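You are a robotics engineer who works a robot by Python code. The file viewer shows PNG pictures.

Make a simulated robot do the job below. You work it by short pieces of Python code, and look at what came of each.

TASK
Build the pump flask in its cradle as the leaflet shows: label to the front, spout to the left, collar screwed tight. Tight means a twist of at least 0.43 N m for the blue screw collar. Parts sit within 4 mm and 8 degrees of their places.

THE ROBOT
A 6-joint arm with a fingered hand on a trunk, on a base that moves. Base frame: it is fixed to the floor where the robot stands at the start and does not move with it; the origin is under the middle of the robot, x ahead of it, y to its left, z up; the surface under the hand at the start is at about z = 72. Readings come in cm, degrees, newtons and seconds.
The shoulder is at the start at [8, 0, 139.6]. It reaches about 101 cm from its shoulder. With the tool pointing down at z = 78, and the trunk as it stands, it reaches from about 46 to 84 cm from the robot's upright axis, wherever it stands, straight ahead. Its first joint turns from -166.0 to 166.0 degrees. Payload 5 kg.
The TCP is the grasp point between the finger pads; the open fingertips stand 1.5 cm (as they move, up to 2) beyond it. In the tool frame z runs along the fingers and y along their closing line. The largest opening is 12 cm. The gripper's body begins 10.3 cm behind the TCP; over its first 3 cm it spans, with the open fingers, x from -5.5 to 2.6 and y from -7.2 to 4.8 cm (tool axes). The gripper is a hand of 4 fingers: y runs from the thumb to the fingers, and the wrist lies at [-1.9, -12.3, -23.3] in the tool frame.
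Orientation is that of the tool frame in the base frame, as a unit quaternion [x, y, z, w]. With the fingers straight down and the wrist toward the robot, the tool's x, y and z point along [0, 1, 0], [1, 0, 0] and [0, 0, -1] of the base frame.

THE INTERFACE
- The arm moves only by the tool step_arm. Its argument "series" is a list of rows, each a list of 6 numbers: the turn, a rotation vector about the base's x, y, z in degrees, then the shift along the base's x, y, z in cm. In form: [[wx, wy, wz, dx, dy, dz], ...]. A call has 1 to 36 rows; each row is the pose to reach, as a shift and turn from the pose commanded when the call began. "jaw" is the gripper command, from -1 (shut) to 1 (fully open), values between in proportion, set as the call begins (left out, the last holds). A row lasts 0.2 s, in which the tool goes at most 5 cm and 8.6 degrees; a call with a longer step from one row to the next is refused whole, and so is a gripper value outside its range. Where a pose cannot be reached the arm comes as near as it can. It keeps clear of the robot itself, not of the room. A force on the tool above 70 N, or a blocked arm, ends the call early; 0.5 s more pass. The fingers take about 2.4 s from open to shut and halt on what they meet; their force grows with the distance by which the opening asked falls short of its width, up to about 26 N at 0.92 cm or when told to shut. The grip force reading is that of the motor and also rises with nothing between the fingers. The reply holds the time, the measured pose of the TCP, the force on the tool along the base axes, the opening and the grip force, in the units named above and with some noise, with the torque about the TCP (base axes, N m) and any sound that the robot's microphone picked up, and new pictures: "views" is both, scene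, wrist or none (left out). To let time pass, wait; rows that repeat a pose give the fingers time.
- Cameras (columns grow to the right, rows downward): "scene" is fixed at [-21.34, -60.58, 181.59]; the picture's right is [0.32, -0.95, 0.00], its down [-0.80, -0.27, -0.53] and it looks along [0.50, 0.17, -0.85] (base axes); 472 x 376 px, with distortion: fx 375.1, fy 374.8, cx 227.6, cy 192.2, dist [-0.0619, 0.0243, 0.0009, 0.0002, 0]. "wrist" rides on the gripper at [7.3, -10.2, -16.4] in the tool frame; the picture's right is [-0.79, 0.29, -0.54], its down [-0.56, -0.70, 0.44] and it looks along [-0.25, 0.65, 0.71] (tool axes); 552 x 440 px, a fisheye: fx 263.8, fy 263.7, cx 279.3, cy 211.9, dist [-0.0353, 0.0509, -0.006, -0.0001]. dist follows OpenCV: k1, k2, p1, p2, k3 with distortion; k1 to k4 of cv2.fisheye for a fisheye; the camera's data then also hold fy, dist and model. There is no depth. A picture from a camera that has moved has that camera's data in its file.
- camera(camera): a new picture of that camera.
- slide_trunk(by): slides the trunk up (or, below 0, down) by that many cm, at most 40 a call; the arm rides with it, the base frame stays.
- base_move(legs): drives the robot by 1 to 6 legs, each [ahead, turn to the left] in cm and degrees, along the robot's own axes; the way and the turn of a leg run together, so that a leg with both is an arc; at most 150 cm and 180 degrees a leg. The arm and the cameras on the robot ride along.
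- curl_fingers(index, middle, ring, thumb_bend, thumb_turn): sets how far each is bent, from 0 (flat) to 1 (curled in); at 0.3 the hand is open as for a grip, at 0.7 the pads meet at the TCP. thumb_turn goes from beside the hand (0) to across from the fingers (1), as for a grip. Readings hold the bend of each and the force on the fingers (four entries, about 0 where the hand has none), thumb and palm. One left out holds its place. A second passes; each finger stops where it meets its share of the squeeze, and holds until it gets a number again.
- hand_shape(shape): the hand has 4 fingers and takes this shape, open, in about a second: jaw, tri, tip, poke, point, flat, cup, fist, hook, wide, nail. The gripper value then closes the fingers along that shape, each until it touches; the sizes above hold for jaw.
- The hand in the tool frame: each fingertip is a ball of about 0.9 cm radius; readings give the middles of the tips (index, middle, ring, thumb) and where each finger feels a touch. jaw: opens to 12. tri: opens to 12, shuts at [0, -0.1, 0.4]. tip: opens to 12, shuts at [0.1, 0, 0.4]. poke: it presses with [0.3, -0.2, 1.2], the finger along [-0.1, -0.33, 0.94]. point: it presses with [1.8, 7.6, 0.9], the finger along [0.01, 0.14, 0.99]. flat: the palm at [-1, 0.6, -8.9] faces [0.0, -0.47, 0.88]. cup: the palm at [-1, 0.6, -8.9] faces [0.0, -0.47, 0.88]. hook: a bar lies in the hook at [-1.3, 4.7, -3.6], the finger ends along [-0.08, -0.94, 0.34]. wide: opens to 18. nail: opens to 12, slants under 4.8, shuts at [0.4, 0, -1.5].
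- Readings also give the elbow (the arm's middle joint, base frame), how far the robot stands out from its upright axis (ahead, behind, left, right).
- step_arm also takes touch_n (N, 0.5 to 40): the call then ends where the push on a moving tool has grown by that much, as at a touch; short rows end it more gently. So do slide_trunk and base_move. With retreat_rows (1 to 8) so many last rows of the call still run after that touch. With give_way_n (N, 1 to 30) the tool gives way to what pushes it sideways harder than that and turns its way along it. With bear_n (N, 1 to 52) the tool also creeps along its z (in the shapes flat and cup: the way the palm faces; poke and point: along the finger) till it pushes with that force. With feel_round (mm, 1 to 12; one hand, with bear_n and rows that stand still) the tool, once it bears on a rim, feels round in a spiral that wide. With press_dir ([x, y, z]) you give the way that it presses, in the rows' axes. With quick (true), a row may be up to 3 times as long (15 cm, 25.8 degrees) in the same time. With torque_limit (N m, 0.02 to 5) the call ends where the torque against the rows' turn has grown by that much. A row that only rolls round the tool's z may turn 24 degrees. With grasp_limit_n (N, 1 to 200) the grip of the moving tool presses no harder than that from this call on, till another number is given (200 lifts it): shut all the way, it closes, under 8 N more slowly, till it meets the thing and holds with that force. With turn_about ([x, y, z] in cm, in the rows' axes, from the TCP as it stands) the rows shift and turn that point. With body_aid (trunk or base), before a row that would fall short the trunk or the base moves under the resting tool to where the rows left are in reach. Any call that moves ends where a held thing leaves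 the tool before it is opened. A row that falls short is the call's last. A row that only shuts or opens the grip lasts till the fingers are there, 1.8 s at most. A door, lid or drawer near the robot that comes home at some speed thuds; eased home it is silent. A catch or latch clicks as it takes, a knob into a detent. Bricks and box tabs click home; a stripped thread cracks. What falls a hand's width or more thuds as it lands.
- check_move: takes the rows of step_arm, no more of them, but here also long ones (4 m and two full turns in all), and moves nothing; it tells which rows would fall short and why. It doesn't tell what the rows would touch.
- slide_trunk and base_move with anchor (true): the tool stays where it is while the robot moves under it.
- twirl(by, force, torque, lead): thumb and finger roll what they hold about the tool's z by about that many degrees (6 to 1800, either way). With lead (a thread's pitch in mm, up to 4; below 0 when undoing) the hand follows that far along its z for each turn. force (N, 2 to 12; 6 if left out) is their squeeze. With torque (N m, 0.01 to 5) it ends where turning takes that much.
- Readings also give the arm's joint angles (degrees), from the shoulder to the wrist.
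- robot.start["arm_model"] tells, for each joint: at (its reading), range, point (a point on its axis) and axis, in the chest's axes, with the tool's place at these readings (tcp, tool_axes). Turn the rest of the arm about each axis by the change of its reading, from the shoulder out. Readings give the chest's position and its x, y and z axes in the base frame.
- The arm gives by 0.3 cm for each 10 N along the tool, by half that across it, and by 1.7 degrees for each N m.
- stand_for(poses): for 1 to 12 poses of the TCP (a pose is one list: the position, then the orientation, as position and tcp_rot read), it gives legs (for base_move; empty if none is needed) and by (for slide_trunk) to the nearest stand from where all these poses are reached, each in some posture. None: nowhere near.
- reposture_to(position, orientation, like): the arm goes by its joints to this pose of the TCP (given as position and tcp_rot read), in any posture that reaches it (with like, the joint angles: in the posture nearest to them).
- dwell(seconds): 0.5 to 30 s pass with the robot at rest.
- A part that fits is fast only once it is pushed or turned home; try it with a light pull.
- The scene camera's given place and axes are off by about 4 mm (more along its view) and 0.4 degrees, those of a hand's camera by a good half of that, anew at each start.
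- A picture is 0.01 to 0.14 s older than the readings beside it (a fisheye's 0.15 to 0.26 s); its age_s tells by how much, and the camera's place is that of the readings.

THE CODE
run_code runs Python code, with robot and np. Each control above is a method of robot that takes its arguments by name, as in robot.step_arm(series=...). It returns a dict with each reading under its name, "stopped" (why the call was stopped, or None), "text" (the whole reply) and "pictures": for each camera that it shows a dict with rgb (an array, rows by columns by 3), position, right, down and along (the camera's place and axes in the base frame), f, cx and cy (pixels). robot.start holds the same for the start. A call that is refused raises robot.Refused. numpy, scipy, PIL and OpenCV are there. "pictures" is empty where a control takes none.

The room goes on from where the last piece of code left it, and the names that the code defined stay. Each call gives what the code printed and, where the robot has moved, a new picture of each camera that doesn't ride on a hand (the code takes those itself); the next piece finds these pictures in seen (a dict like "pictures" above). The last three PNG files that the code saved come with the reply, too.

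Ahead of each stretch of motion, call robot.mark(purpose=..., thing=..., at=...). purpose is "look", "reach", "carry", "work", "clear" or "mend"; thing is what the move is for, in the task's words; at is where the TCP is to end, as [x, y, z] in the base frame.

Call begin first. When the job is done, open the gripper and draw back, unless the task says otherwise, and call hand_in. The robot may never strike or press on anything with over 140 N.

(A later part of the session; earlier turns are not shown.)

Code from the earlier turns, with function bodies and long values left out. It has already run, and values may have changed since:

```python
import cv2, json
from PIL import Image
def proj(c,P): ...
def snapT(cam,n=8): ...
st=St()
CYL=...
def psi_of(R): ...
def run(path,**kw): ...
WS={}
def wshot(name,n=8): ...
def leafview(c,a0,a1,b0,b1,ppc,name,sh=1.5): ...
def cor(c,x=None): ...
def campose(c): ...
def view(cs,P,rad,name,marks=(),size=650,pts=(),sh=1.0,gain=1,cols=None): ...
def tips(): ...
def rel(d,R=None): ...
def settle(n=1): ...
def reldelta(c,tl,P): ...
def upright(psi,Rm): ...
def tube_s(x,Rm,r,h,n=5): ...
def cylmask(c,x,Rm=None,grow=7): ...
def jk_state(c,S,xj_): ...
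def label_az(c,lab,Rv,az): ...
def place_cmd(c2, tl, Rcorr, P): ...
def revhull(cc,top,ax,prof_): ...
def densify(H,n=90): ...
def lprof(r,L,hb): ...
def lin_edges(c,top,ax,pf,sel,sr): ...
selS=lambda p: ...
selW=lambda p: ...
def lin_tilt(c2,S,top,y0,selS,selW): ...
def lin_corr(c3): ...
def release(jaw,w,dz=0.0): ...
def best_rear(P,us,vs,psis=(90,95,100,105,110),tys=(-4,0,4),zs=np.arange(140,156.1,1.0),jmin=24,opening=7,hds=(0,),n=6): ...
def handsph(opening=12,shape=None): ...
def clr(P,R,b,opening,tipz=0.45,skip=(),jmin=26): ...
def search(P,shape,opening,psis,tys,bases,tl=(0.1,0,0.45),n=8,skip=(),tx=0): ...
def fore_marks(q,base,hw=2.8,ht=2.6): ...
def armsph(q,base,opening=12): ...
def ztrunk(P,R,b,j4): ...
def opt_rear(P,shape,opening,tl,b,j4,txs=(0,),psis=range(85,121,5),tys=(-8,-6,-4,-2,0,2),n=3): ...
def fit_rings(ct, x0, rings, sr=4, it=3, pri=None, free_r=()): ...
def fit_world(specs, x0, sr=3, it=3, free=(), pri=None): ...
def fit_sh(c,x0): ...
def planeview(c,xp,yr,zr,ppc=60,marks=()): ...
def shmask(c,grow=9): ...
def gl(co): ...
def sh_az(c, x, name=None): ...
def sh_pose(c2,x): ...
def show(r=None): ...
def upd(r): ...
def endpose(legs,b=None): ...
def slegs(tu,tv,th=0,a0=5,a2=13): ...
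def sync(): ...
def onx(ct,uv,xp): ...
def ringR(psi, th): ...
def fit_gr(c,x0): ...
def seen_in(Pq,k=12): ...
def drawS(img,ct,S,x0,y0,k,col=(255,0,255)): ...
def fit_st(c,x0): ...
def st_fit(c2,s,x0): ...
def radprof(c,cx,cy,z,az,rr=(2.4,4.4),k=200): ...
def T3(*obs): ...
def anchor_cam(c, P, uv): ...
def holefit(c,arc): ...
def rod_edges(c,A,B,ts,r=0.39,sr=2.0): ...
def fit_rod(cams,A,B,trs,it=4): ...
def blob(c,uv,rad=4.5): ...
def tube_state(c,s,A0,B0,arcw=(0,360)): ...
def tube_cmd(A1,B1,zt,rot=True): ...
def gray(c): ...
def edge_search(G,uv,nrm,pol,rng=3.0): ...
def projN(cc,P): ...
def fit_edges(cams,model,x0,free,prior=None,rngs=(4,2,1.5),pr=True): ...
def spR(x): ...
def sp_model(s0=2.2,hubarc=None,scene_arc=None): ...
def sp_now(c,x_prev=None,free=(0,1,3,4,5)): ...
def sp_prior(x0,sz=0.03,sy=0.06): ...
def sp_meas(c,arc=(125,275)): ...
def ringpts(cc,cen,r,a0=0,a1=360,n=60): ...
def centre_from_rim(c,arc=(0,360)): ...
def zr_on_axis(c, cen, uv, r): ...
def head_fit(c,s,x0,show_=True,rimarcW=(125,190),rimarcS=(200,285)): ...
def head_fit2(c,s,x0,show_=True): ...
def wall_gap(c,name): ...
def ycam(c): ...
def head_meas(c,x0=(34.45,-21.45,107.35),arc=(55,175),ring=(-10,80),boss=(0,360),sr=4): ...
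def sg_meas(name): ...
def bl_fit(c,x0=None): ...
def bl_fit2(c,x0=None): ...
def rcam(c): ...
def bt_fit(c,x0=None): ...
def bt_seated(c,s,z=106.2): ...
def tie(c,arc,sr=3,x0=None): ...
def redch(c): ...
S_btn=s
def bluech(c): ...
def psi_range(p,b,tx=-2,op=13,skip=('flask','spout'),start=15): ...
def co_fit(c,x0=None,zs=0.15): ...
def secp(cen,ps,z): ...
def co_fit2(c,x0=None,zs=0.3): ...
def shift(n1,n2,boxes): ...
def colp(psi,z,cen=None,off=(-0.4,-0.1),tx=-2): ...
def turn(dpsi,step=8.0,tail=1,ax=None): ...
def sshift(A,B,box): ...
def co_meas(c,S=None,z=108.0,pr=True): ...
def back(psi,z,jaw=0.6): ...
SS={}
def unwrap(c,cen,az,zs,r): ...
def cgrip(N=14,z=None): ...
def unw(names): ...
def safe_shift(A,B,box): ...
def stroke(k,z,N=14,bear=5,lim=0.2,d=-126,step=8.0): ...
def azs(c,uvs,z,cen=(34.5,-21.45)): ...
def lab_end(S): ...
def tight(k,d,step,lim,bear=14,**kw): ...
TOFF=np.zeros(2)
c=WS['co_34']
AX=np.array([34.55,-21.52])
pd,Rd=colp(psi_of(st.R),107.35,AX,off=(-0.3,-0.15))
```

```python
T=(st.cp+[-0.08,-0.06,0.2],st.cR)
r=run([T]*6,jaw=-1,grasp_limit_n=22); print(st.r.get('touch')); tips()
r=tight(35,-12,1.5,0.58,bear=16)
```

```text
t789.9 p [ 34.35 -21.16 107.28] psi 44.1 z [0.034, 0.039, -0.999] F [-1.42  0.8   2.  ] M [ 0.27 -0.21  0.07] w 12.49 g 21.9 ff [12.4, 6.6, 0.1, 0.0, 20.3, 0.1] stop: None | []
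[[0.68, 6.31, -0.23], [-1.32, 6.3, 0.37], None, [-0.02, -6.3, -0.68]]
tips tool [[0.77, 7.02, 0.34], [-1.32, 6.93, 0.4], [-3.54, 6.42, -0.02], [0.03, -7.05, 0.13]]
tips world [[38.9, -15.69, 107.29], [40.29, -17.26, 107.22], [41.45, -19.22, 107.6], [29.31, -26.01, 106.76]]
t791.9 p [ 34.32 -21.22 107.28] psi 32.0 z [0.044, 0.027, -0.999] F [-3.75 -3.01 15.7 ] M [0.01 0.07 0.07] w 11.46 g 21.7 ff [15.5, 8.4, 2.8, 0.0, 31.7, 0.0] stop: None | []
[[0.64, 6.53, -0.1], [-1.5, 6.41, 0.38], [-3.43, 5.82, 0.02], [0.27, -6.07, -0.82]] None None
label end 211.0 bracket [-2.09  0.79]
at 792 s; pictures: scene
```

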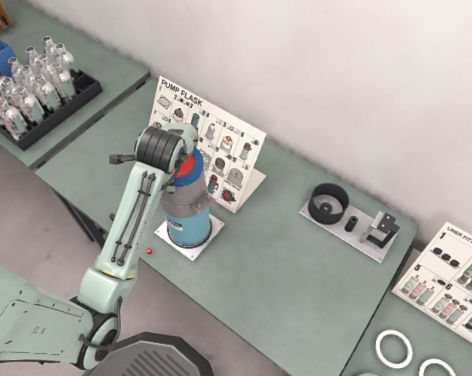

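```python
def tight(k,d,step,lim,bear=14,sh=(0,0),**kw):
    off=(st.cp-st.p)[:2]; P=turn(d,step=step,tail=0,ax=AX+off+TOFF); n=len(P)
    P=[(p+np.r_[sh,0]*min(1,(i+1)/3),R) for i,(p,R) in enumerate(P)]
    r=run(P,bear_n=bear,press_dir=[0,0,-1],torque_limit=lim,**kw); print(st.r.get('touch'),st.r.get('sound'),st.r.get('mean force'))
    S=snapT('scene',12); SS[k]=S; wshot('co_%d'%k,6); print('label end',lab_end(S),'bracket',safe_shift(S_btn,S,(190,194,210,214))); return r
r=tight(36,-35,2.5,0.4,bear=14,sh=(-0.1,-0.08))
```

```text
t795.3 p [ 34.41 -21.18 107.25] psi -2.9 z [0.053, -0.0, -0.999] F [-3.69  0.69 13.9 ] M [0.01 0.01 0.07] w 11.46 g 21.9 ff [15.3, 8.5, 3.0, 0.1, 30.2, 0.1] stop: None | []
[[0.71, 6.51, -0.26], [-1.51, 6.47, 0.31], [-3.42, 5.93, 0.02], [0.23, -6.09, -0.84]] None None
label end 211.5 bracket [-1.83  1.47]
at 795 s; pictures: scene
```

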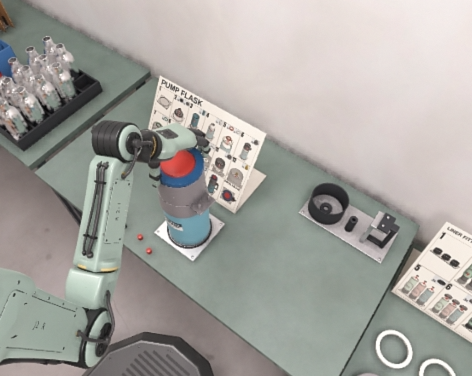

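```python
r=tight(37,-38,2.5,0.4,bear=14,sh=(-0.1,0))
c=WS['co_37']; x,Rm,C,E=co_meas(c,SS[37] if psi_of(st.R)<-20 else None,107.6); view([SS[37],c],np.array([34.5,-21.5,105]),10,'v.png',size=800); unw(['co_25','co_30','co_34','co_37'])
```

```text
t798.8 p [ 34.66 -21.09 107.23] psi -40.8 z [0.047, -0.031, -0.998] F [-2.46  1.41 15.  ] M [-0.03 -0.02  0.08] w 11.46 g 22.1 ff [15.4, 8.5, 3.3, 0.1, 29.9, 0.1] stop: None | []
[[0.67, 6.48, -0.26], [-1.47, 6.5, 0.46], [-3.37, 5.95, 0.05], [0.25, -5.92, -0.82]] None None
label end 211.0 bracket [-1.93  1.04]
fit [ 34.61 -21.44 107.64  -0.05  -0.15] [] normal [-0.003, 0.001, 1.0] [(47, 0.12), (17, 0.23), (11, 0.26), (60, 0.0)]
at 799 s; pictures: scene, v.png, v2.png
```

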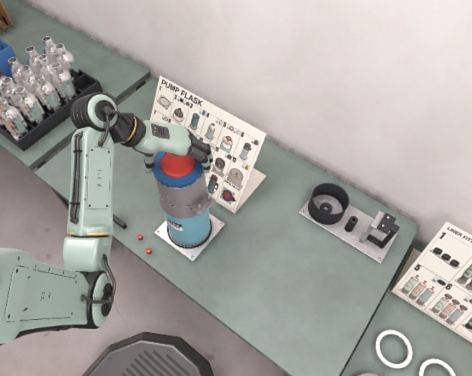

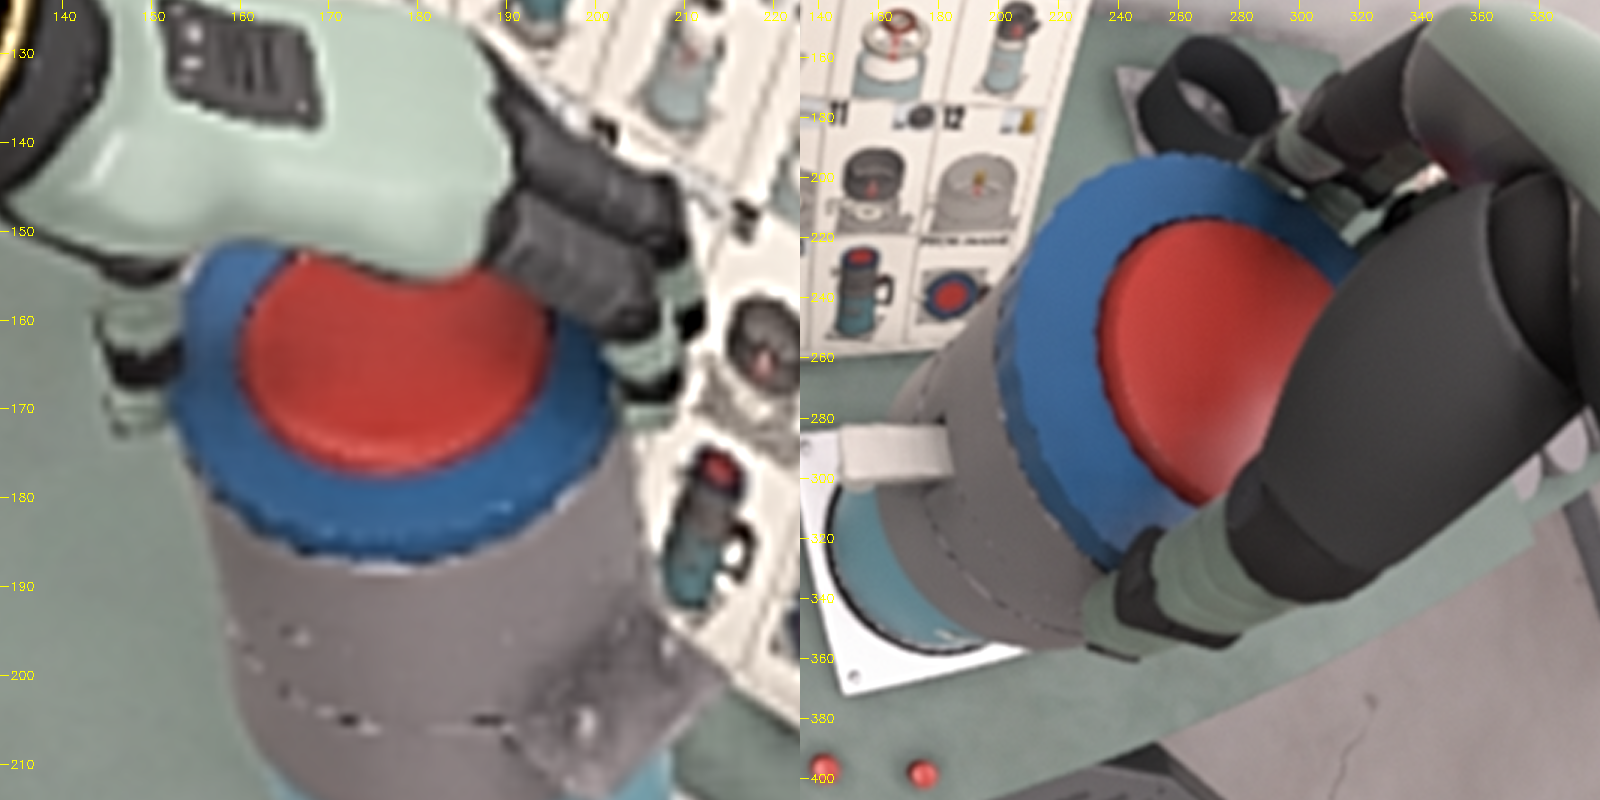

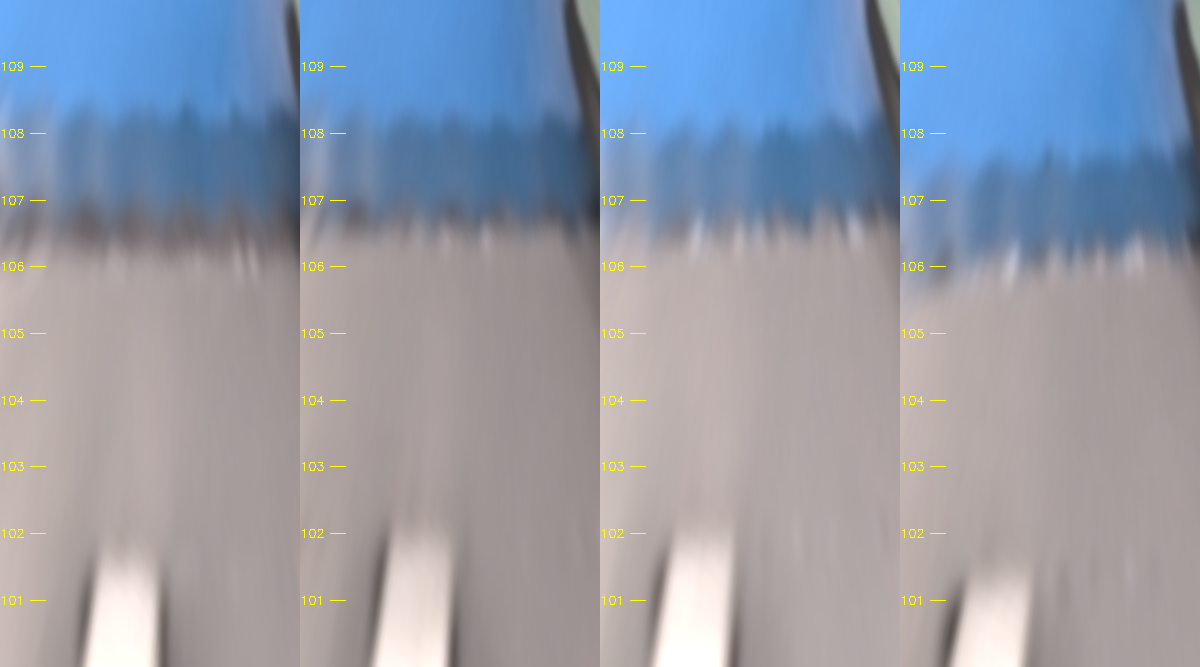

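```python
back(84,107.45); print(st.p)
pd,Rd=colp(psi_of(st.R),107.2,AX,off=(-0.3,-0.15)); d=np.clip(pd-st.p,-0.4,0.4); print(d.round(2))
T=(st.cp+d,Rd@st.R.T@st.cR)
r=run([T]*5,jaw=-1,grasp_limit_n=20); print(st.r.get('touch')); tips()
r=tight(38,-124,4,0.25,bear=14)
```

```text
t802.2 p [ 34.81 -21.09 107.29] psi -40.9 z [0.047, -0.031, -0.998] F [-0.1  -0.03  0.1 ] M [ 0.01 -0.02 -0.02] w 14.52 g 0.1 ff [0.0, 0.0, 0.0, 0.1, 0.0, 0.0] stop: None | []
t806.1 p [ 34.14 -21.72 106.77] psi 83.8 z [0.011, 0.025, -1.0] F [ 0.32  0.31 -0.2 ] M [ 0.01 -0.03 -0.01] w 14.51 g 0.2 ff [0.1, 0.0, 0.0, 0.1, 0.0, 0.1] stop: None | []
[ 34.14 -21.72 106.77]
[0.12 0.38 0.4 ]
t807.6 p [ 34.3  -21.21 107.04] psi 83.9 z [0.005, 0.033, -0.999] F [ 0.55 -2.34  2.6 ] M [-0.01  0.05  0.05] w 12.44 g 19.6 ff [5.7, 3.4, 0.0, 0.0, 10.9, 0.1] stop: None | []
[[0.67, 6.06, -0.37], [-1.29, 6.12, 0.43], None, [0.01, -6.44, -0.67]]
tips tool [[0.74, 7.05, 0.34], [-1.42, 6.84, 0.48], [-3.54, 6.46, 0.07], [-0.02, -7.45, 0.01]]
tips world [[34.33, -14.07, 106.96], [36.46, -14.51, 106.82], [38.53, -15.13, 107.22], [33.54, -28.57, 106.8]]
t813.8 p [ 34.87 -21.26 107.2 ] psi -22.3 z [0.034, 0.002, -0.999] F [-1.9  -0.93  3.5 ] M [0.09 0.07 0.04] w 11.38 g 19.7 ff [16.9, 7.6, 1.3, 0.1, 26.3, 0.0] stop: stopped in row 28: the torque grew by the amount asked; the commanded pose is now the measured one | []
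[[0.56, 6.09, -0.16], [-1.39, 6.18, 0.44], [-3.29, 5.52, -0.01], [0.1, -6.47, -0.66]] None None
label end 210.6 bracket [-1.73  1.1 ]
at 814 s; pictures: scene
```

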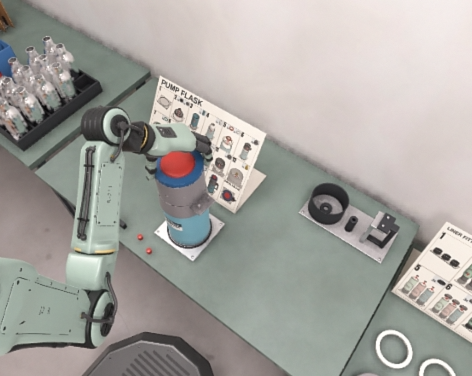

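```python
tips()
r=tight(39,-8,0.8,0.55,bear=18); tips()
```

```text
tips tool [[0.66, 6.89, 0.41], [-1.42, 6.84, 0.48], [-3.48, 6.21, 0.0], [0.01, -7.24, 0.02]]
tips world [[41.58, -23.29, 107.0], [40.75, -25.2, 106.91], [39.37, -26.87, 107.34], [28.26, -18.54, 106.93]]
t818.1 p [ 35.11 -21.04 107.14] psi -29.3 z [0.04, 0.005, -0.999] F [-4.41  1.93 18.7 ] M [0.12 0.08 0.39] w 11.49 g 20.3 ff [22.2, 8.2, 2.3, 0.0, 35.9, 0.0] stop: None | []
[[0.76, 6.2, -0.34], [-1.31, 6.38, 0.36], [-3.31, 5.69, -0.04], [-0.21, -6.37, -0.67]] None None
label end 210.1 bracket [-2.59  1.65]
tips tool [[0.92, 7.14, 0.28], [-1.51, 6.78, 0.42], [-3.51, 6.3, -0.01], [-0.23, -7.24, 0.04]]
tips world [[41.66, -23.78, 107.1], [40.17, -25.72, 106.89], [38.75, -27.23, 107.26], [28.56, -17.74, 106.83]]
at 818 s; pictures: scene
```

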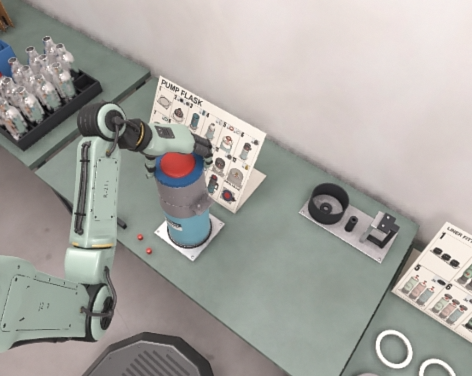

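```python
r=tight(40,-4,0.5,0.25,bear=24,sh=(-0.08,0.04)); tips()
def bracket_az(S):
    s=safe_shift(S_btn,S,(190,194,210,214)); return s
view([S_btn,SS[40]],np.array([34.5,-23,97]),12,'v.png',size=800)
```

```text
t820.0 p [ 34.97 -21.19 106.98] psi -33.5 z [0.044, 0.001, -0.999] F [-3.91  1.36 25.  ] M [0.17 0.14 0.5 ] w 11.5 g 20.1 ff [23.8, 8.4, 2.7, 0.1, 37.6, 0.1] stop: None | []
[[0.74, 6.14, -0.3], [-1.34, 6.31, 0.35], [-3.28, 5.8, -0.14], [-0.12, -6.24, -0.8]] None None
label end 209.2 bracket [-2.86  1.72]
tips tool [[0.92, 7.14, 0.28], [-1.51, 6.78, 0.42], [-3.4, 6.4, -0.03], [-0.38, -7.15, 0.05]]
tips world [[41.42, -24.33, 107.01], [39.78, -26.16, 106.8], [38.41, -27.53, 107.19], [28.78, -17.54, 106.68]]
at 820 s; pictures: scene, v.png
```

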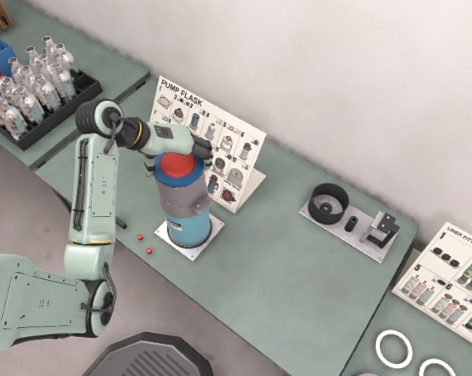

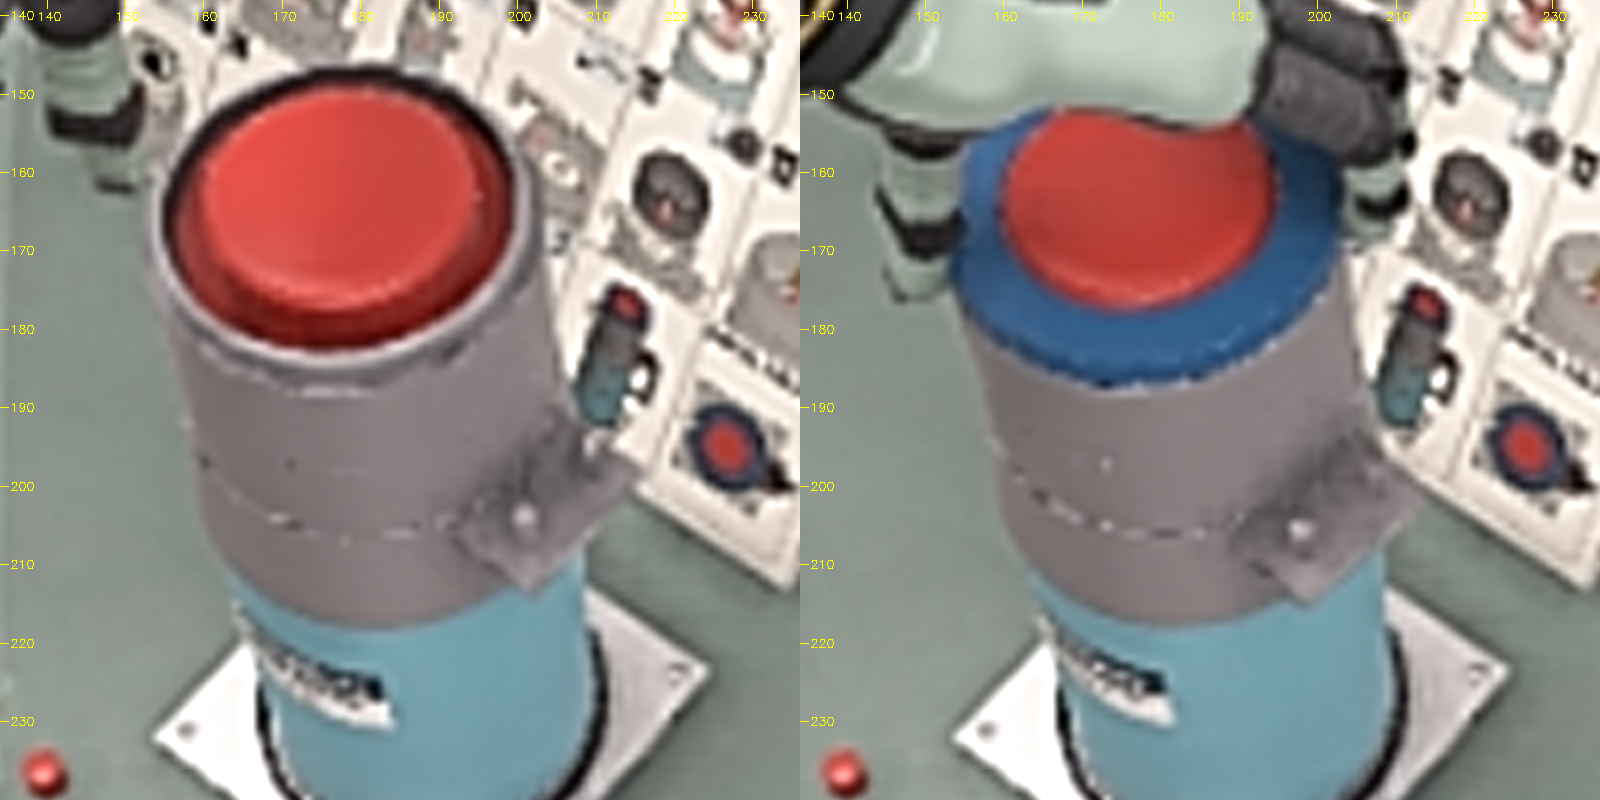

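```python
r=tight(41,-6,0.6,0.22,bear=26,sh=(-0.08,0.02)); tips()
```

```text
t822.2 p [ 34.97 -21.21 106.97] psi -39.2 z [0.043, -0.009, -0.999] F [-2.58  1.16 25.7 ] M [0.13 0.12 0.6 ] w 11.52 g 20.0 ff [24.1, 8.5, 2.7, 0.0, 37.0, 0.0] stop: None | []
[[0.81, 6.24, -0.29], [-1.26, 6.34, 0.35], [-3.16, 5.83, -0.14], [-0.36, -6.29, -0.76]] None None
label end 208.6 bracket [-2.56  1.28]
tips tool [[1.05, 7.12, 0.32], [-1.43, 6.89, 0.43], [-3.4, 6.4, -0.03], [-0.38, -7.15, 0.05]]
tips world [[41.15, -24.9, 106.97], [39.41, -26.68, 106.8], [37.76, -27.89, 107.21], [29.18, -16.99, 106.66]]
at 822 s; pictures: scene
```

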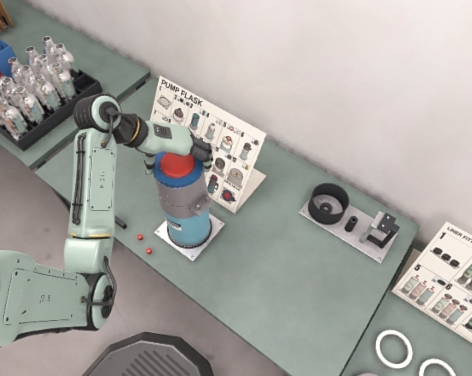

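```python
r=tight(42,-4.2,0.6,0.12,bear=26,sh=(-0.05,0.02)); tips()
def pins_az(S,ref=S_btn):
    return safe_shift(ref,S,(190,194,210,214))
view([S_btn,SS[42]],np.array([34.5,-29.6,97]),5,'v.png',size=700,gain=1.4)
```

```text
t824.0 p [ 34.89 -21.25 107.09] psi -43.1 z [0.044, -0.013, -0.999] F [-1.95  1.79 27.2 ] M [0.19 0.08 0.53] w 11.52 g 19.8 ff [23.9, 8.4, 2.6, 0.0, 36.9, 0.0] stop: None | []
[[0.85, 6.26, -0.31], [-1.22, 6.35, 0.39], [-3.18, 5.87, -0.1], [-0.34, -6.33, -0.73]] None None
label end 208.5 bracket [-3.28  1.61]
tips tool [[1.05, 7.12, 0.32], [-1.39, 6.95, 0.32], [-3.4, 6.4, -0.03], [-0.38, -7.15, 0.05]]
tips world [[40.87, -25.31, 107.08], [39.08, -26.97, 107.02], [37.29, -28.06, 107.31], [29.48, -16.6, 106.75]]
at 824 s; pictures: scene, v.png
```

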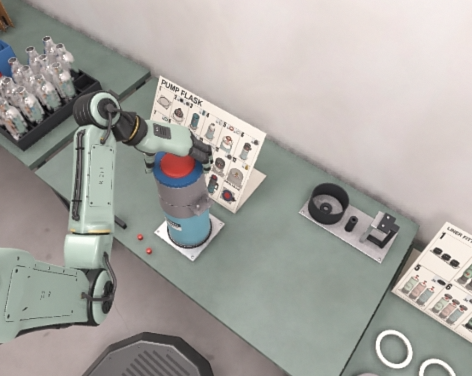

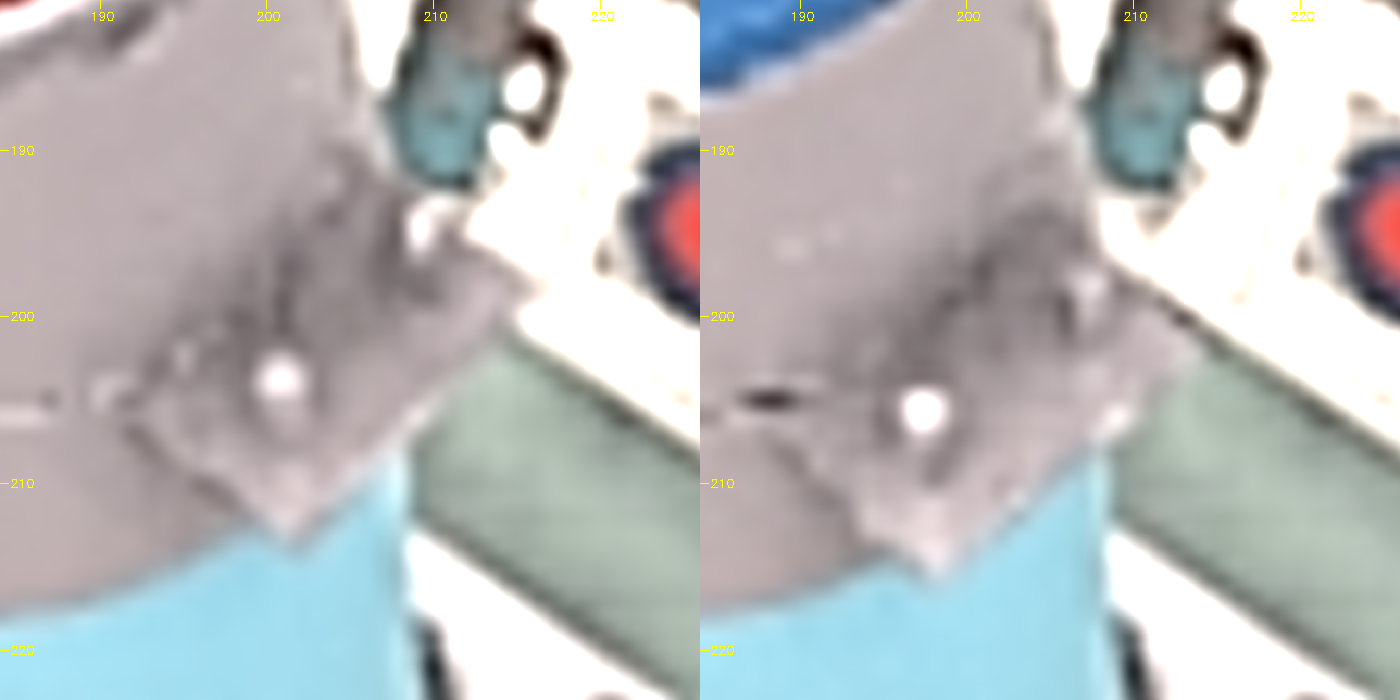

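```python
ims=[]; prof={}
for k in(38,39,40,41,42):
    c=WS['co_%d'%k]; x,Rm,C,E=co_meas(c,None,107.6)
    ps=psi_of(campose(cor(c))[1]); az=ps+np.arange(15,150,0.1); rr=np.arange(7.2,5.6,-0.012)
    A,Rr=np.meshgrid(np.radians(az),rr); P=np.stack([Rr*np.cos(A),Rr*np.sin(A),0*A],-1).reshape(-1,3)@Rm.T+x[:3]
    uv=proj(cor(c),P).reshape(len(rr),len(az),2).astype(np.float32); U=cv2.remap(c['rgb'].astype(np.float32),uv[...,0],uv[...,1],cv2.INTER_CUBIC)
    prof[k]=(ps,U); U=np.clip(U*1.5,0,255).astype(np.uint8).copy()
    for a0 in range(20,150,10): cv2.line(U,(int((a0-15)/0.1),0),(int((a0-15)/0.1),20),(255,255,0),1)
    ims.append(U)
Image.fromarray(np.vstack(ims)).save('v.png')
view([WS['co_38'],WS['co_42']],np.array([34.5,-15.5,102]),7,'v2.png',size=750,gain=1.3)
```

```text
fit [ 34.85 -21.61 107.47  -1.2   -0.08] [] normal [-0.001, 0.021, 1.0] [(47, 0.12), (17, 0.14), (13, 0.26)]
fit [ 34.65 -21.53 107.55  -0.77   0.08] [] normal [0.001, 0.013, 1.0] [(47, 0.12), (17, 0.26), (12, 0.5)]
fit [ 34.7  -21.59 107.49  -0.73  -0.25] [] normal [-0.004, 0.013, 1.0] [(47, 0.12), (16, 0.25), (12, 0.51)]
fit [ 34.63 -21.57 107.61  -0.45   0.1 ] [] normal [0.002, 0.008, 1.0] [(47, 0.12), (16, 0.25), (12, 0.38)]
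fit [ 34.73 -21.59 107.6   -0.47   0.17] [] normal [0.003, 0.008, 1.0] [(47, 0.12), (16, 0.37), (13, 0.38)]
at 824 s; pictures: v.png, v2.png
```

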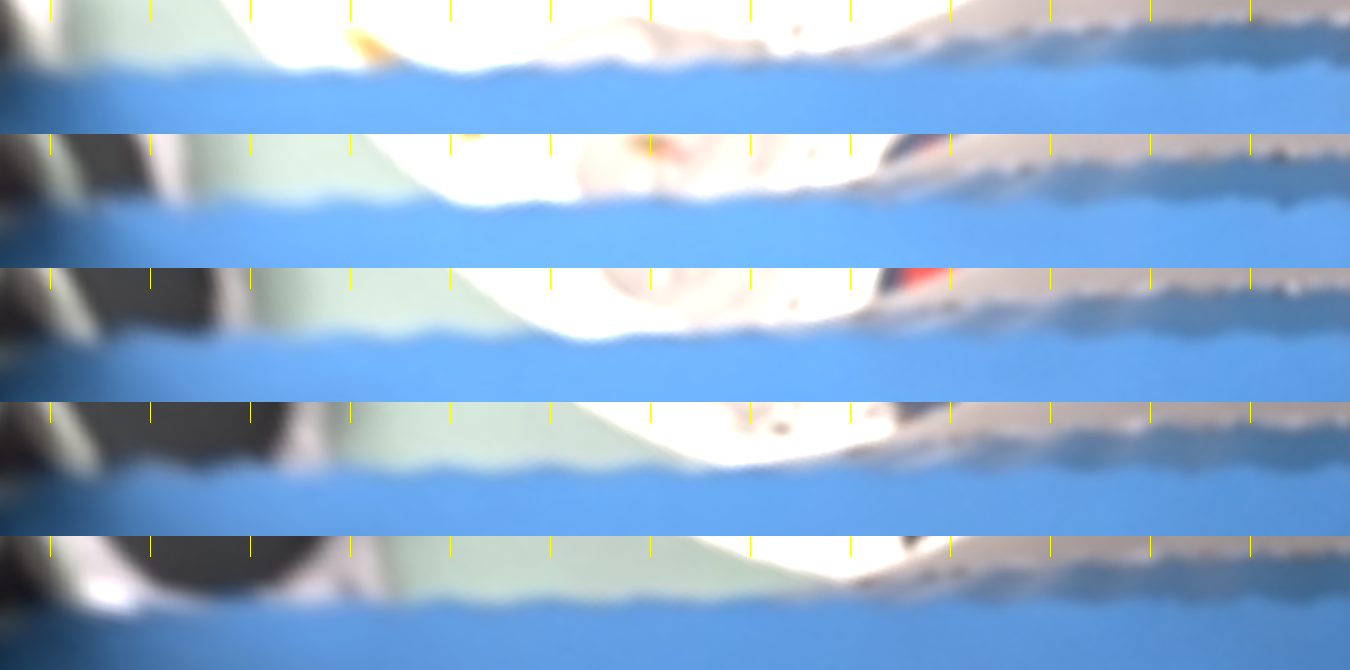

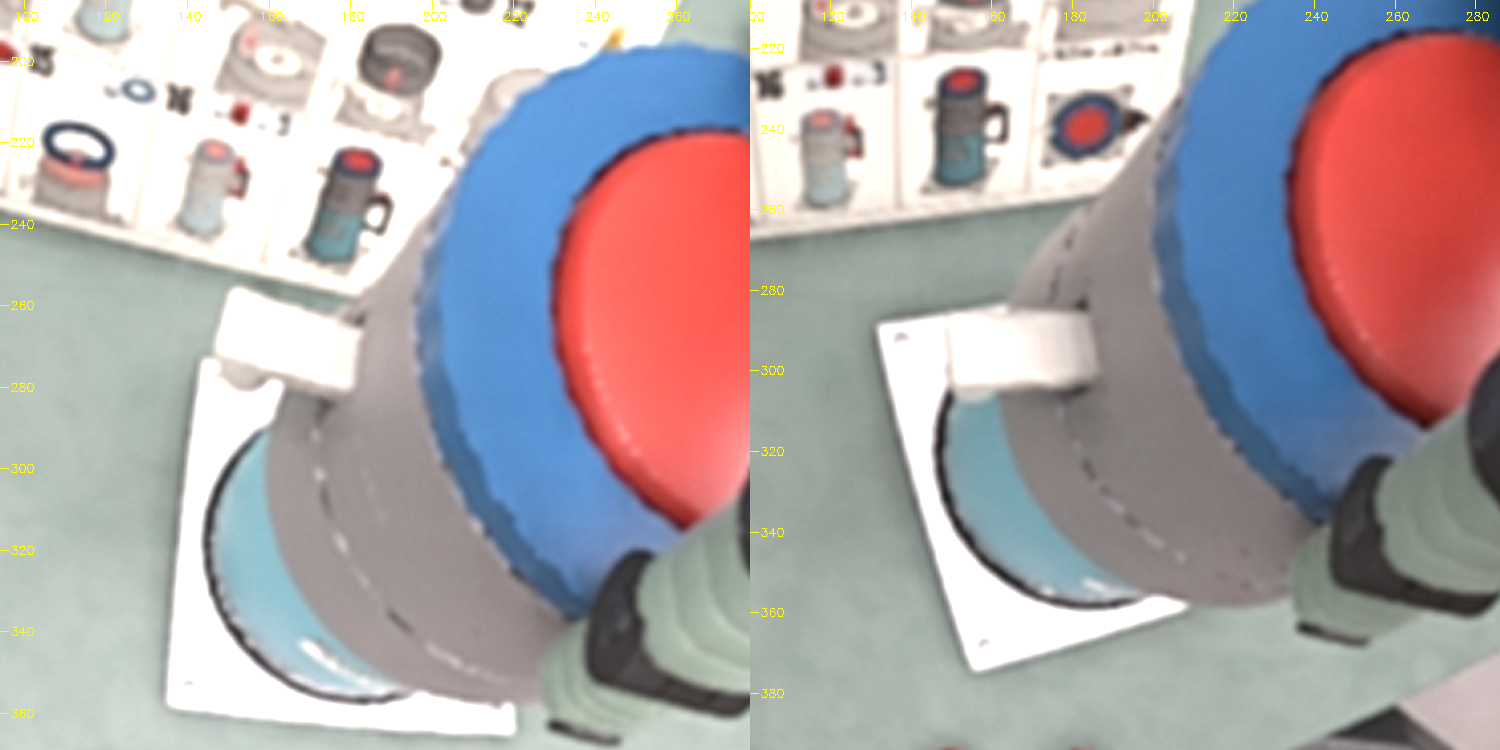

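```python
off=(st.cp-st.p)[:2]
P=[(p+[-0.05,0.05,0],R) for p,R in turn(4.5,step=0.6,tail=2,ax=AX)]
r=run(P,bear_n=1,press_dir=[0,0,-1]); print(st.r.get('touch'),st.r.get('mean force'))
S=snapT('scene',12); SS[43]=S; wshot('co_43',6); print('label end',lab_end(S),'bracket',safe_shift(S_btn,S,(190,194,210,214)))
```

```text
t826.4 p [ 34.9  -21.13 107.28] psi -40.8 z [0.027, -0.011, -1.0] F [-0.76 -0.56  2.  ] M [ 0.09  0.04 -0.27] w 11.49 g 19.5 ff [14.2, 9.4, 3.1, 0.0, 27.0, 0.0] stop: None | []
[[0.82, 6.26, -0.29], [-1.38, 6.4, 0.35], [-3.24, 5.84, -0.03], [-0.12, -6.2, -0.63]] [-0.63, -0.06, 1.18]
label end 209.3 bracket [-2.84  1.7 ]
at 826 s; pictures: scene
```

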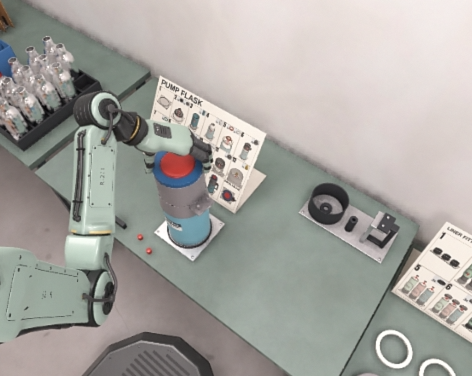

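```python
P=[(st.cp,st.cR)]*3+turn(7,step=0.6,tail=1,ax=AX)
r=run(P,bear_n=5,press_dir=[0,0,1],torque_limit=0.13); print(st.r.get('touch'),st.r.get('mean force'))
S=snapT('scene',12); SS[44]=S; wshot('co_44',6); print('label end',lab_end(S),'bracket',safe_shift(S_btn,S,(190,194,210,214)))
view([S_btn,S],np.array([34.5,-23,92]),15,'v.png',size=800)
```

```text
t830.0 p [ 34.82 -21.13 107.33] psi -33.5 z [0.026, -0.008, -1.0] F [-1.49  0.04 -4.9 ] M [ 0.06  0.05 -0.13] w 11.52 g 20.3 ff [11.4, 9.1, 3.9, 0.0, 25.1, 0.0] stop: None | []
[[0.75, 6.31, -0.15], [-1.47, 6.32, 0.54], [-3.3, 5.74, 0.01], [-0.29, -6.15, -0.68]] None
label end 217.9 bracket [ 1.66 -0.95]
at 830 s; pictures: scene, v.png
```

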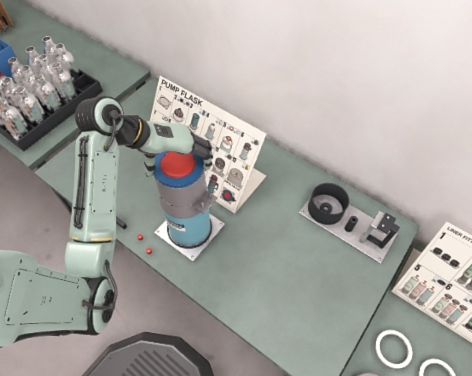

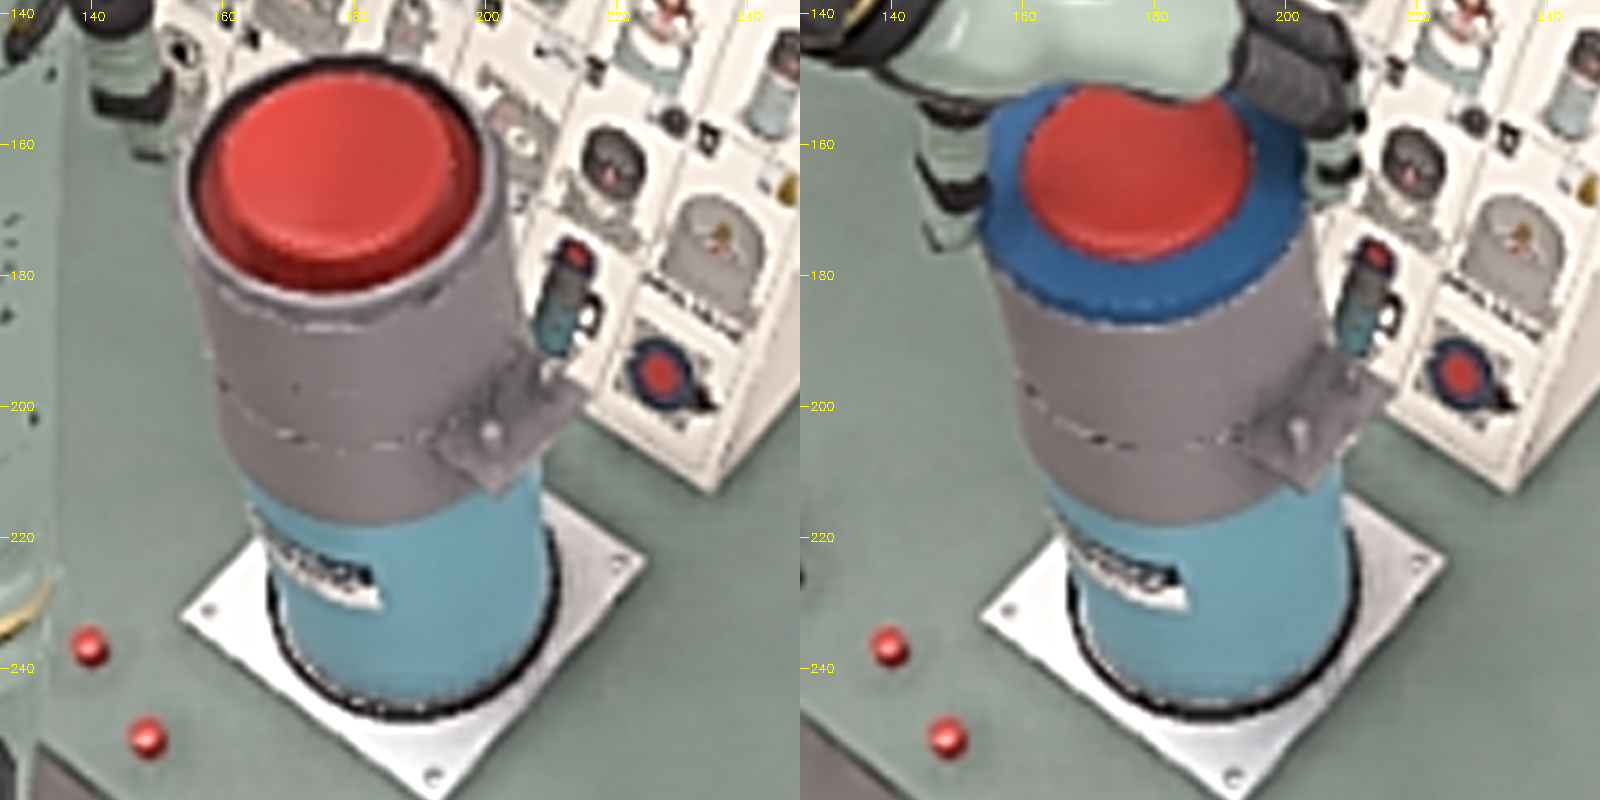

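```python
run([rel([0,0,-0.1])],jaw=0.56); 
if max(st.r['finger forces'])>0.8: settle(); show()
sync()
P=turn(24,step=8,tail=1,ax=AX); P=[(p+[0,0,0.3*min(1,(i+1)/2)],R) for i,(p,R) in enumerate(P)]
run(P); pd,Rd=colp(psi_of(st.R),107.55,AX,off=(-0.3,-0.15)); print((pd-st.p).round(2)); tips()
S=snapT('scene',12); SS[45]=S; print('label end',lab_end(S),'bracket',safe_shift(S_btn,S,(190,194,210,214)))
```

```text
t832.6 p [ 34.81 -21.25 107.47] psi -33.3 z [0.033, -0.013, -0.999] F [ 0.92  0.09 -0.4 ] M [ 0.02 -0.    0.01] w 14.18 g 0.0 ff [0.0, 0.1, 0.0, 0.0, 0.1, 0.0] stop: None | []
t833.7 p [ 34.76 -21.11 107.7 ] psi -8.9 z [0.037, 0.0, -0.999] F [-0.16 -0.16  0.  ] M [ 0.01 -0.01  0.01] w 14.26 g 0.0 ff [0.0, 0.1, 0.0, 0.0, 0.0, 0.1] stop: None | []
[-0.02 -0.14 -0.15]
tips tool [[0.78, 7.98, -0.25], [-1.51, 7.99, -0.24], [-3.59, 8.02, -0.62], [-0.03, -7.93, -0.36]]
tips world [[42.74, -21.58, 108.24], [42.4, -23.84, 108.22], [42.09, -25.9, 108.59], [26.9, -19.93, 107.78]]
label end 217.7 bracket [ 1.4  -0.34]
at 834 s; pictures: scene
```

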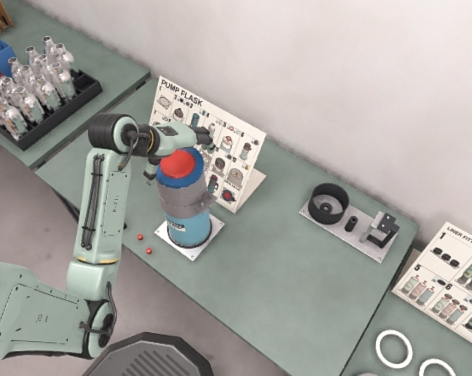

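```python
T=(st.cp+[-0.02,-0.12,-0.25],st.cR)
r=run([T]*6,jaw=-1,grasp_limit_n=16); print(st.r.get('touch')); tips()
off=(st.cp-st.p)[:2]
P=[(st.cp,st.cR)]*4+turn(-8,step=0.6,tail=0,ax=AX+off)
r=run(P,bear_n=20,press_dir=[0,0,-1],torque_limit=0.6); print(st.r.get('touch'),st.r.get('sound')); tips()
S=snapT('scene',12); SS[46]=S; wshot('co_46',6); print('label end',lab_end(S),'bracket',safe_shift(S_btn,S,(190,194,210,214)))
```

```text
t835.3 p [ 34.7  -21.12 107.47] psi -9.1 z [0.037, 0.003, -0.999] F [1.5  1.22 4.6 ] M [ 0.06  0.13 -0.01] w 12.15 g 15.8 ff [11.5, 4.7, 0.4, 0.0, 15.5, 0.1] stop: None | []
[[0.65, 6.1, 0.01], [-1.45, 6.12, 0.48], [-3.16, 5.58, -0.02], [-0.08, -6.39, -0.45]]
tips tool [[0.84, 6.87, 0.42], [-1.35, 6.79, 0.49], [-3.67, 6.24, -0.03], [0.0, -7.21, 0.13]]
tips world [[41.66, -21.41, 107.27], [41.23, -23.56, 107.18], [40.31, -25.76, 107.66], [27.62, -20.02, 107.05]]
t841.7 p [ 34.81 -21.06 107.32] psi -16.2 z [0.045, 0.001, -0.999] F [ 0.74  1.29 19.8 ] M [0.02 0.03 0.46] w 11.39 g 15.6 ff [13.4, 5.5, 2.0, 0.0, 20.4, 0.0] stop: None | []
[[0.79, 5.97, -0.13], [-1.41, 6.04, 0.35], [-3.37, 5.59, -0.04], [-0.31, -6.42, -0.56]] None
tips tool [[0.95, 6.75, 0.35], [-1.35, 6.79, 0.49], [-3.52, 6.25, 0.09], [-0.44, -7.34, 0.07]]
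tips world [[41.56, -22.05, 107.24], [40.97, -24.27, 107.07], [39.83, -26.21, 107.42], [27.64, -19.48, 106.9]]
label end 217.0 bracket [0.9  0.54]
at 842 s; pictures: scene
```

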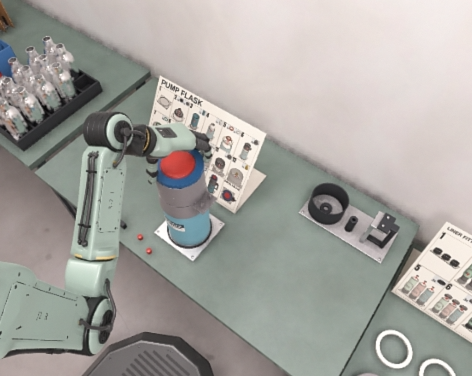

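```python
r=tight(47,-8,0.8,0.2,bear=22,sh=(0,0)); tips()
Ms=[st.M[2]]
print(r['text'])
```

```text
t844.9 p [ 35.03 -21.08 107.39] psi -22.2 z [0.048, 0.004, -0.999] F [-0.75  0.7   6.  ] M [0.   0.02 0.32] w 11.36 g 16.1 ff [11.0, 5.1, 1.8, 0.1, 18.6, 0.0] stop: stopped in row 10: the torque grew by the amount asked; the commanded pose is now the measured one | []
[[0.68, 6.06, 0.02], [-1.42, 6.06, 0.49], [-3.29, 5.6, 0.0], [-0.22, -6.43, -0.6]] None None
label end 215.3 bracket [-0.05  0.85]
tips tool [[0.95, 6.75, 0.35], [-1.35, 6.79, 0.49], [-3.6, 6.2, 0.09], [-0.32, -7.35, 0.09]]
tips world [[41.61, -22.74, 107.35], [40.79, -24.89, 107.16], [39.38, -26.75, 107.49], [28.08, -18.6, 106.96]]
clock: 844.9
position: [26.8, -30.87, 107.39]
tcp_rot: [0.907, 0.421, 0.019, 0.015]
ft_force: [-0.5, 0.9, 6.0]
ft_torque: [0.01, 0.02, 0.32]
gripper_width: 11.36
gripper_force: 16.1
shape: wide
bend: [0.3, 0.31, 0.35, 0.34, 0.98]
finger forces: [11.0, 5.1, 1.8, 0.1, 18.6, 0.0]
fingertips: [[0.95, 6.75, 0.35], [-1.35, 6.79, 0.49], [-3.6, 6.2, 0.09], [-0.32, -7.35, 0.09]]
touch: [[0.68, 6.06, 0.02], [-1.42, 6.06, 0.49], [-3.29, 5.6, 0.0], [-0.22, -6.43, -0.6]]
joint angles: [-31.9, 2.8, 0.0, 119.8, -30.1, -94.8, 43.3]
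elbow: [-14.97, -31.13, 115.19]
joints allow a turn about the tool's z of: [30.0, -120.0]
trunk travel left (down, up): [-83.4, 0.6]
robot x, y, heading: [-28.03, -29.68, -19.3]
stands out: [60.5, 29.6, 33.8, 33.8]
chest position: [-28.13, -29.76, 155.43]
chest axes: [[0.9455, -0.3257, 0.0002], [0.3257, 0.9455, 0.0001], [-0.0003, 0.0, 1.0]]
stops so far: 1
stopped in row 10: the torque grew by the amount asked; the commanded pose is now the measured one
at 845 s; pictures: scene
```

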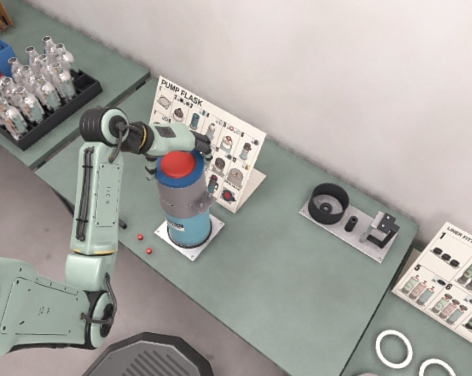

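```python
Hc=np.array([67,-71,83.])
L=[]
for n,c in WS.items():
    try:
        cc=cor(c); d=Hc-cc['position']; uv=proj(cc,Hc); ang=np.degrees(np.arccos(d@cc['along']/np.linalg.norm(d)))
        if 10<uv[0]<540 and 10<uv[1]<430 and ang<62: L.append((round(float(np.linalg.norm(d)),1),n,cc['position'].round(0).tolist(),uv.round(0).tolist()))
    except Exception as e: pass
L.sort(); 
for l in L[:25]: print(l)
print(CYL)
```

```text
(36.1, 'tb_g', [58.0, -52.0, 112.0], [278.0, 290.0])
(36.3, 'tb_c', [59.0, -52.0, 113.0], [277.0, 291.0])
(38.1, 'jk_c', [37.0, -66.0, 106.0], [370.0, 362.0])
(39.3, 'ln_c', [57.0, -46.0, 111.0], [330.0, 353.0])
(39.5, 'tb_h', [59.0, -52.0, 117.0], [262.0, 297.0])
(40.0, 'jk_l', [37.0, -66.0, 109.0], [353.0, 366.0])
(41.1, 'ln_l', [57.0, -46.0, 114.0], [318.0, 355.0])
(41.6, 'jk_h', [37.0, -66.0, 111.0], [343.0, 367.0])
(42.2, 'ln_h', [57.0, -46.0, 115.0], [311.0, 355.0])
(42.5, 'bl_1', [41.0, -39.0, 92.0], [477.0, 263.0])
(43.1, 'bl_2', [41.0, -38.0, 94.0], [463.0, 270.0])
(43.7, 'bl_0', [41.0, -38.0, 96.0], [455.0, 271.0])
(44.6, 'tb_l', [59.0, -52.0, 122.0], [246.0, 303.0])
(55.9, 'L2', [39.0, -24.0, 93.0], [399.0, 203.0])
(55.9, 'L2b', [39.0, -24.0, 93.0], [399.0, 203.0])
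(58.5, 'bt_1', [17.0, -41.0, 91.0], [503.0, 267.0])
(58.9, 'bt_2', [17.0, -41.0, 93.0], [492.0, 271.0])
(58.9, 'vl_0', [58.0, -37.0, 130.0], [287.0, 400.0])
(59.1, 'bt_0', [17.0, -41.0, 94.0], [487.0, 271.0])
(61.5, 'vl_4', [53.0, -32.0, 128.0], [316.0, 413.0])
(66.8, 'or_up', [53.0, -17.0, 120.0], [385.0, 429.0])
(70.3, 'st_done', [35.0, -22.0, 121.0], [387.0, 296.0])
(70.4, 'vl_done', [25.0, -38.0, 129.0], [354.0, 405.0])
(70.6, 'pad_p', [23.0, -17.0, 94.0], [500.0, 300.0])
(70.6, 'pad_p2', [22.0, -17.0, 90.0], [513.0, 297.0])
{'handle': [67, -71, 6, 87], 'collar': [38.85, 6.0, 6.5, 73.3], 'bottles': [52, 62, 19, 98], 'flask': [34.52, -21.5, 6.6, 108.3], 'holder': [67.64, -53.05, 6, 79.4], 'bracket': [34.55, -30, 3.4, 98.9], 'spout': [34.5, -13.3, 1.3, 100.6]}
at 845 s; pictures: none, as the robot has not moved
```

```python
Sn=snapT('scene',16)
view([WS['tb_c'],WS['tb_l'],WS['jk_c'],WS['bl_1'],WS['L2b'],Sn],np.array([66.5,-71,81.5]),9,'v.png',size=600,gain=1.5,cols=3)
o=leafview(WS['L2b'],0.45,1.0,0.0,0.3,50,'v2.png')
```

```text
at 845 s; pictures: v.png, v2.png
```

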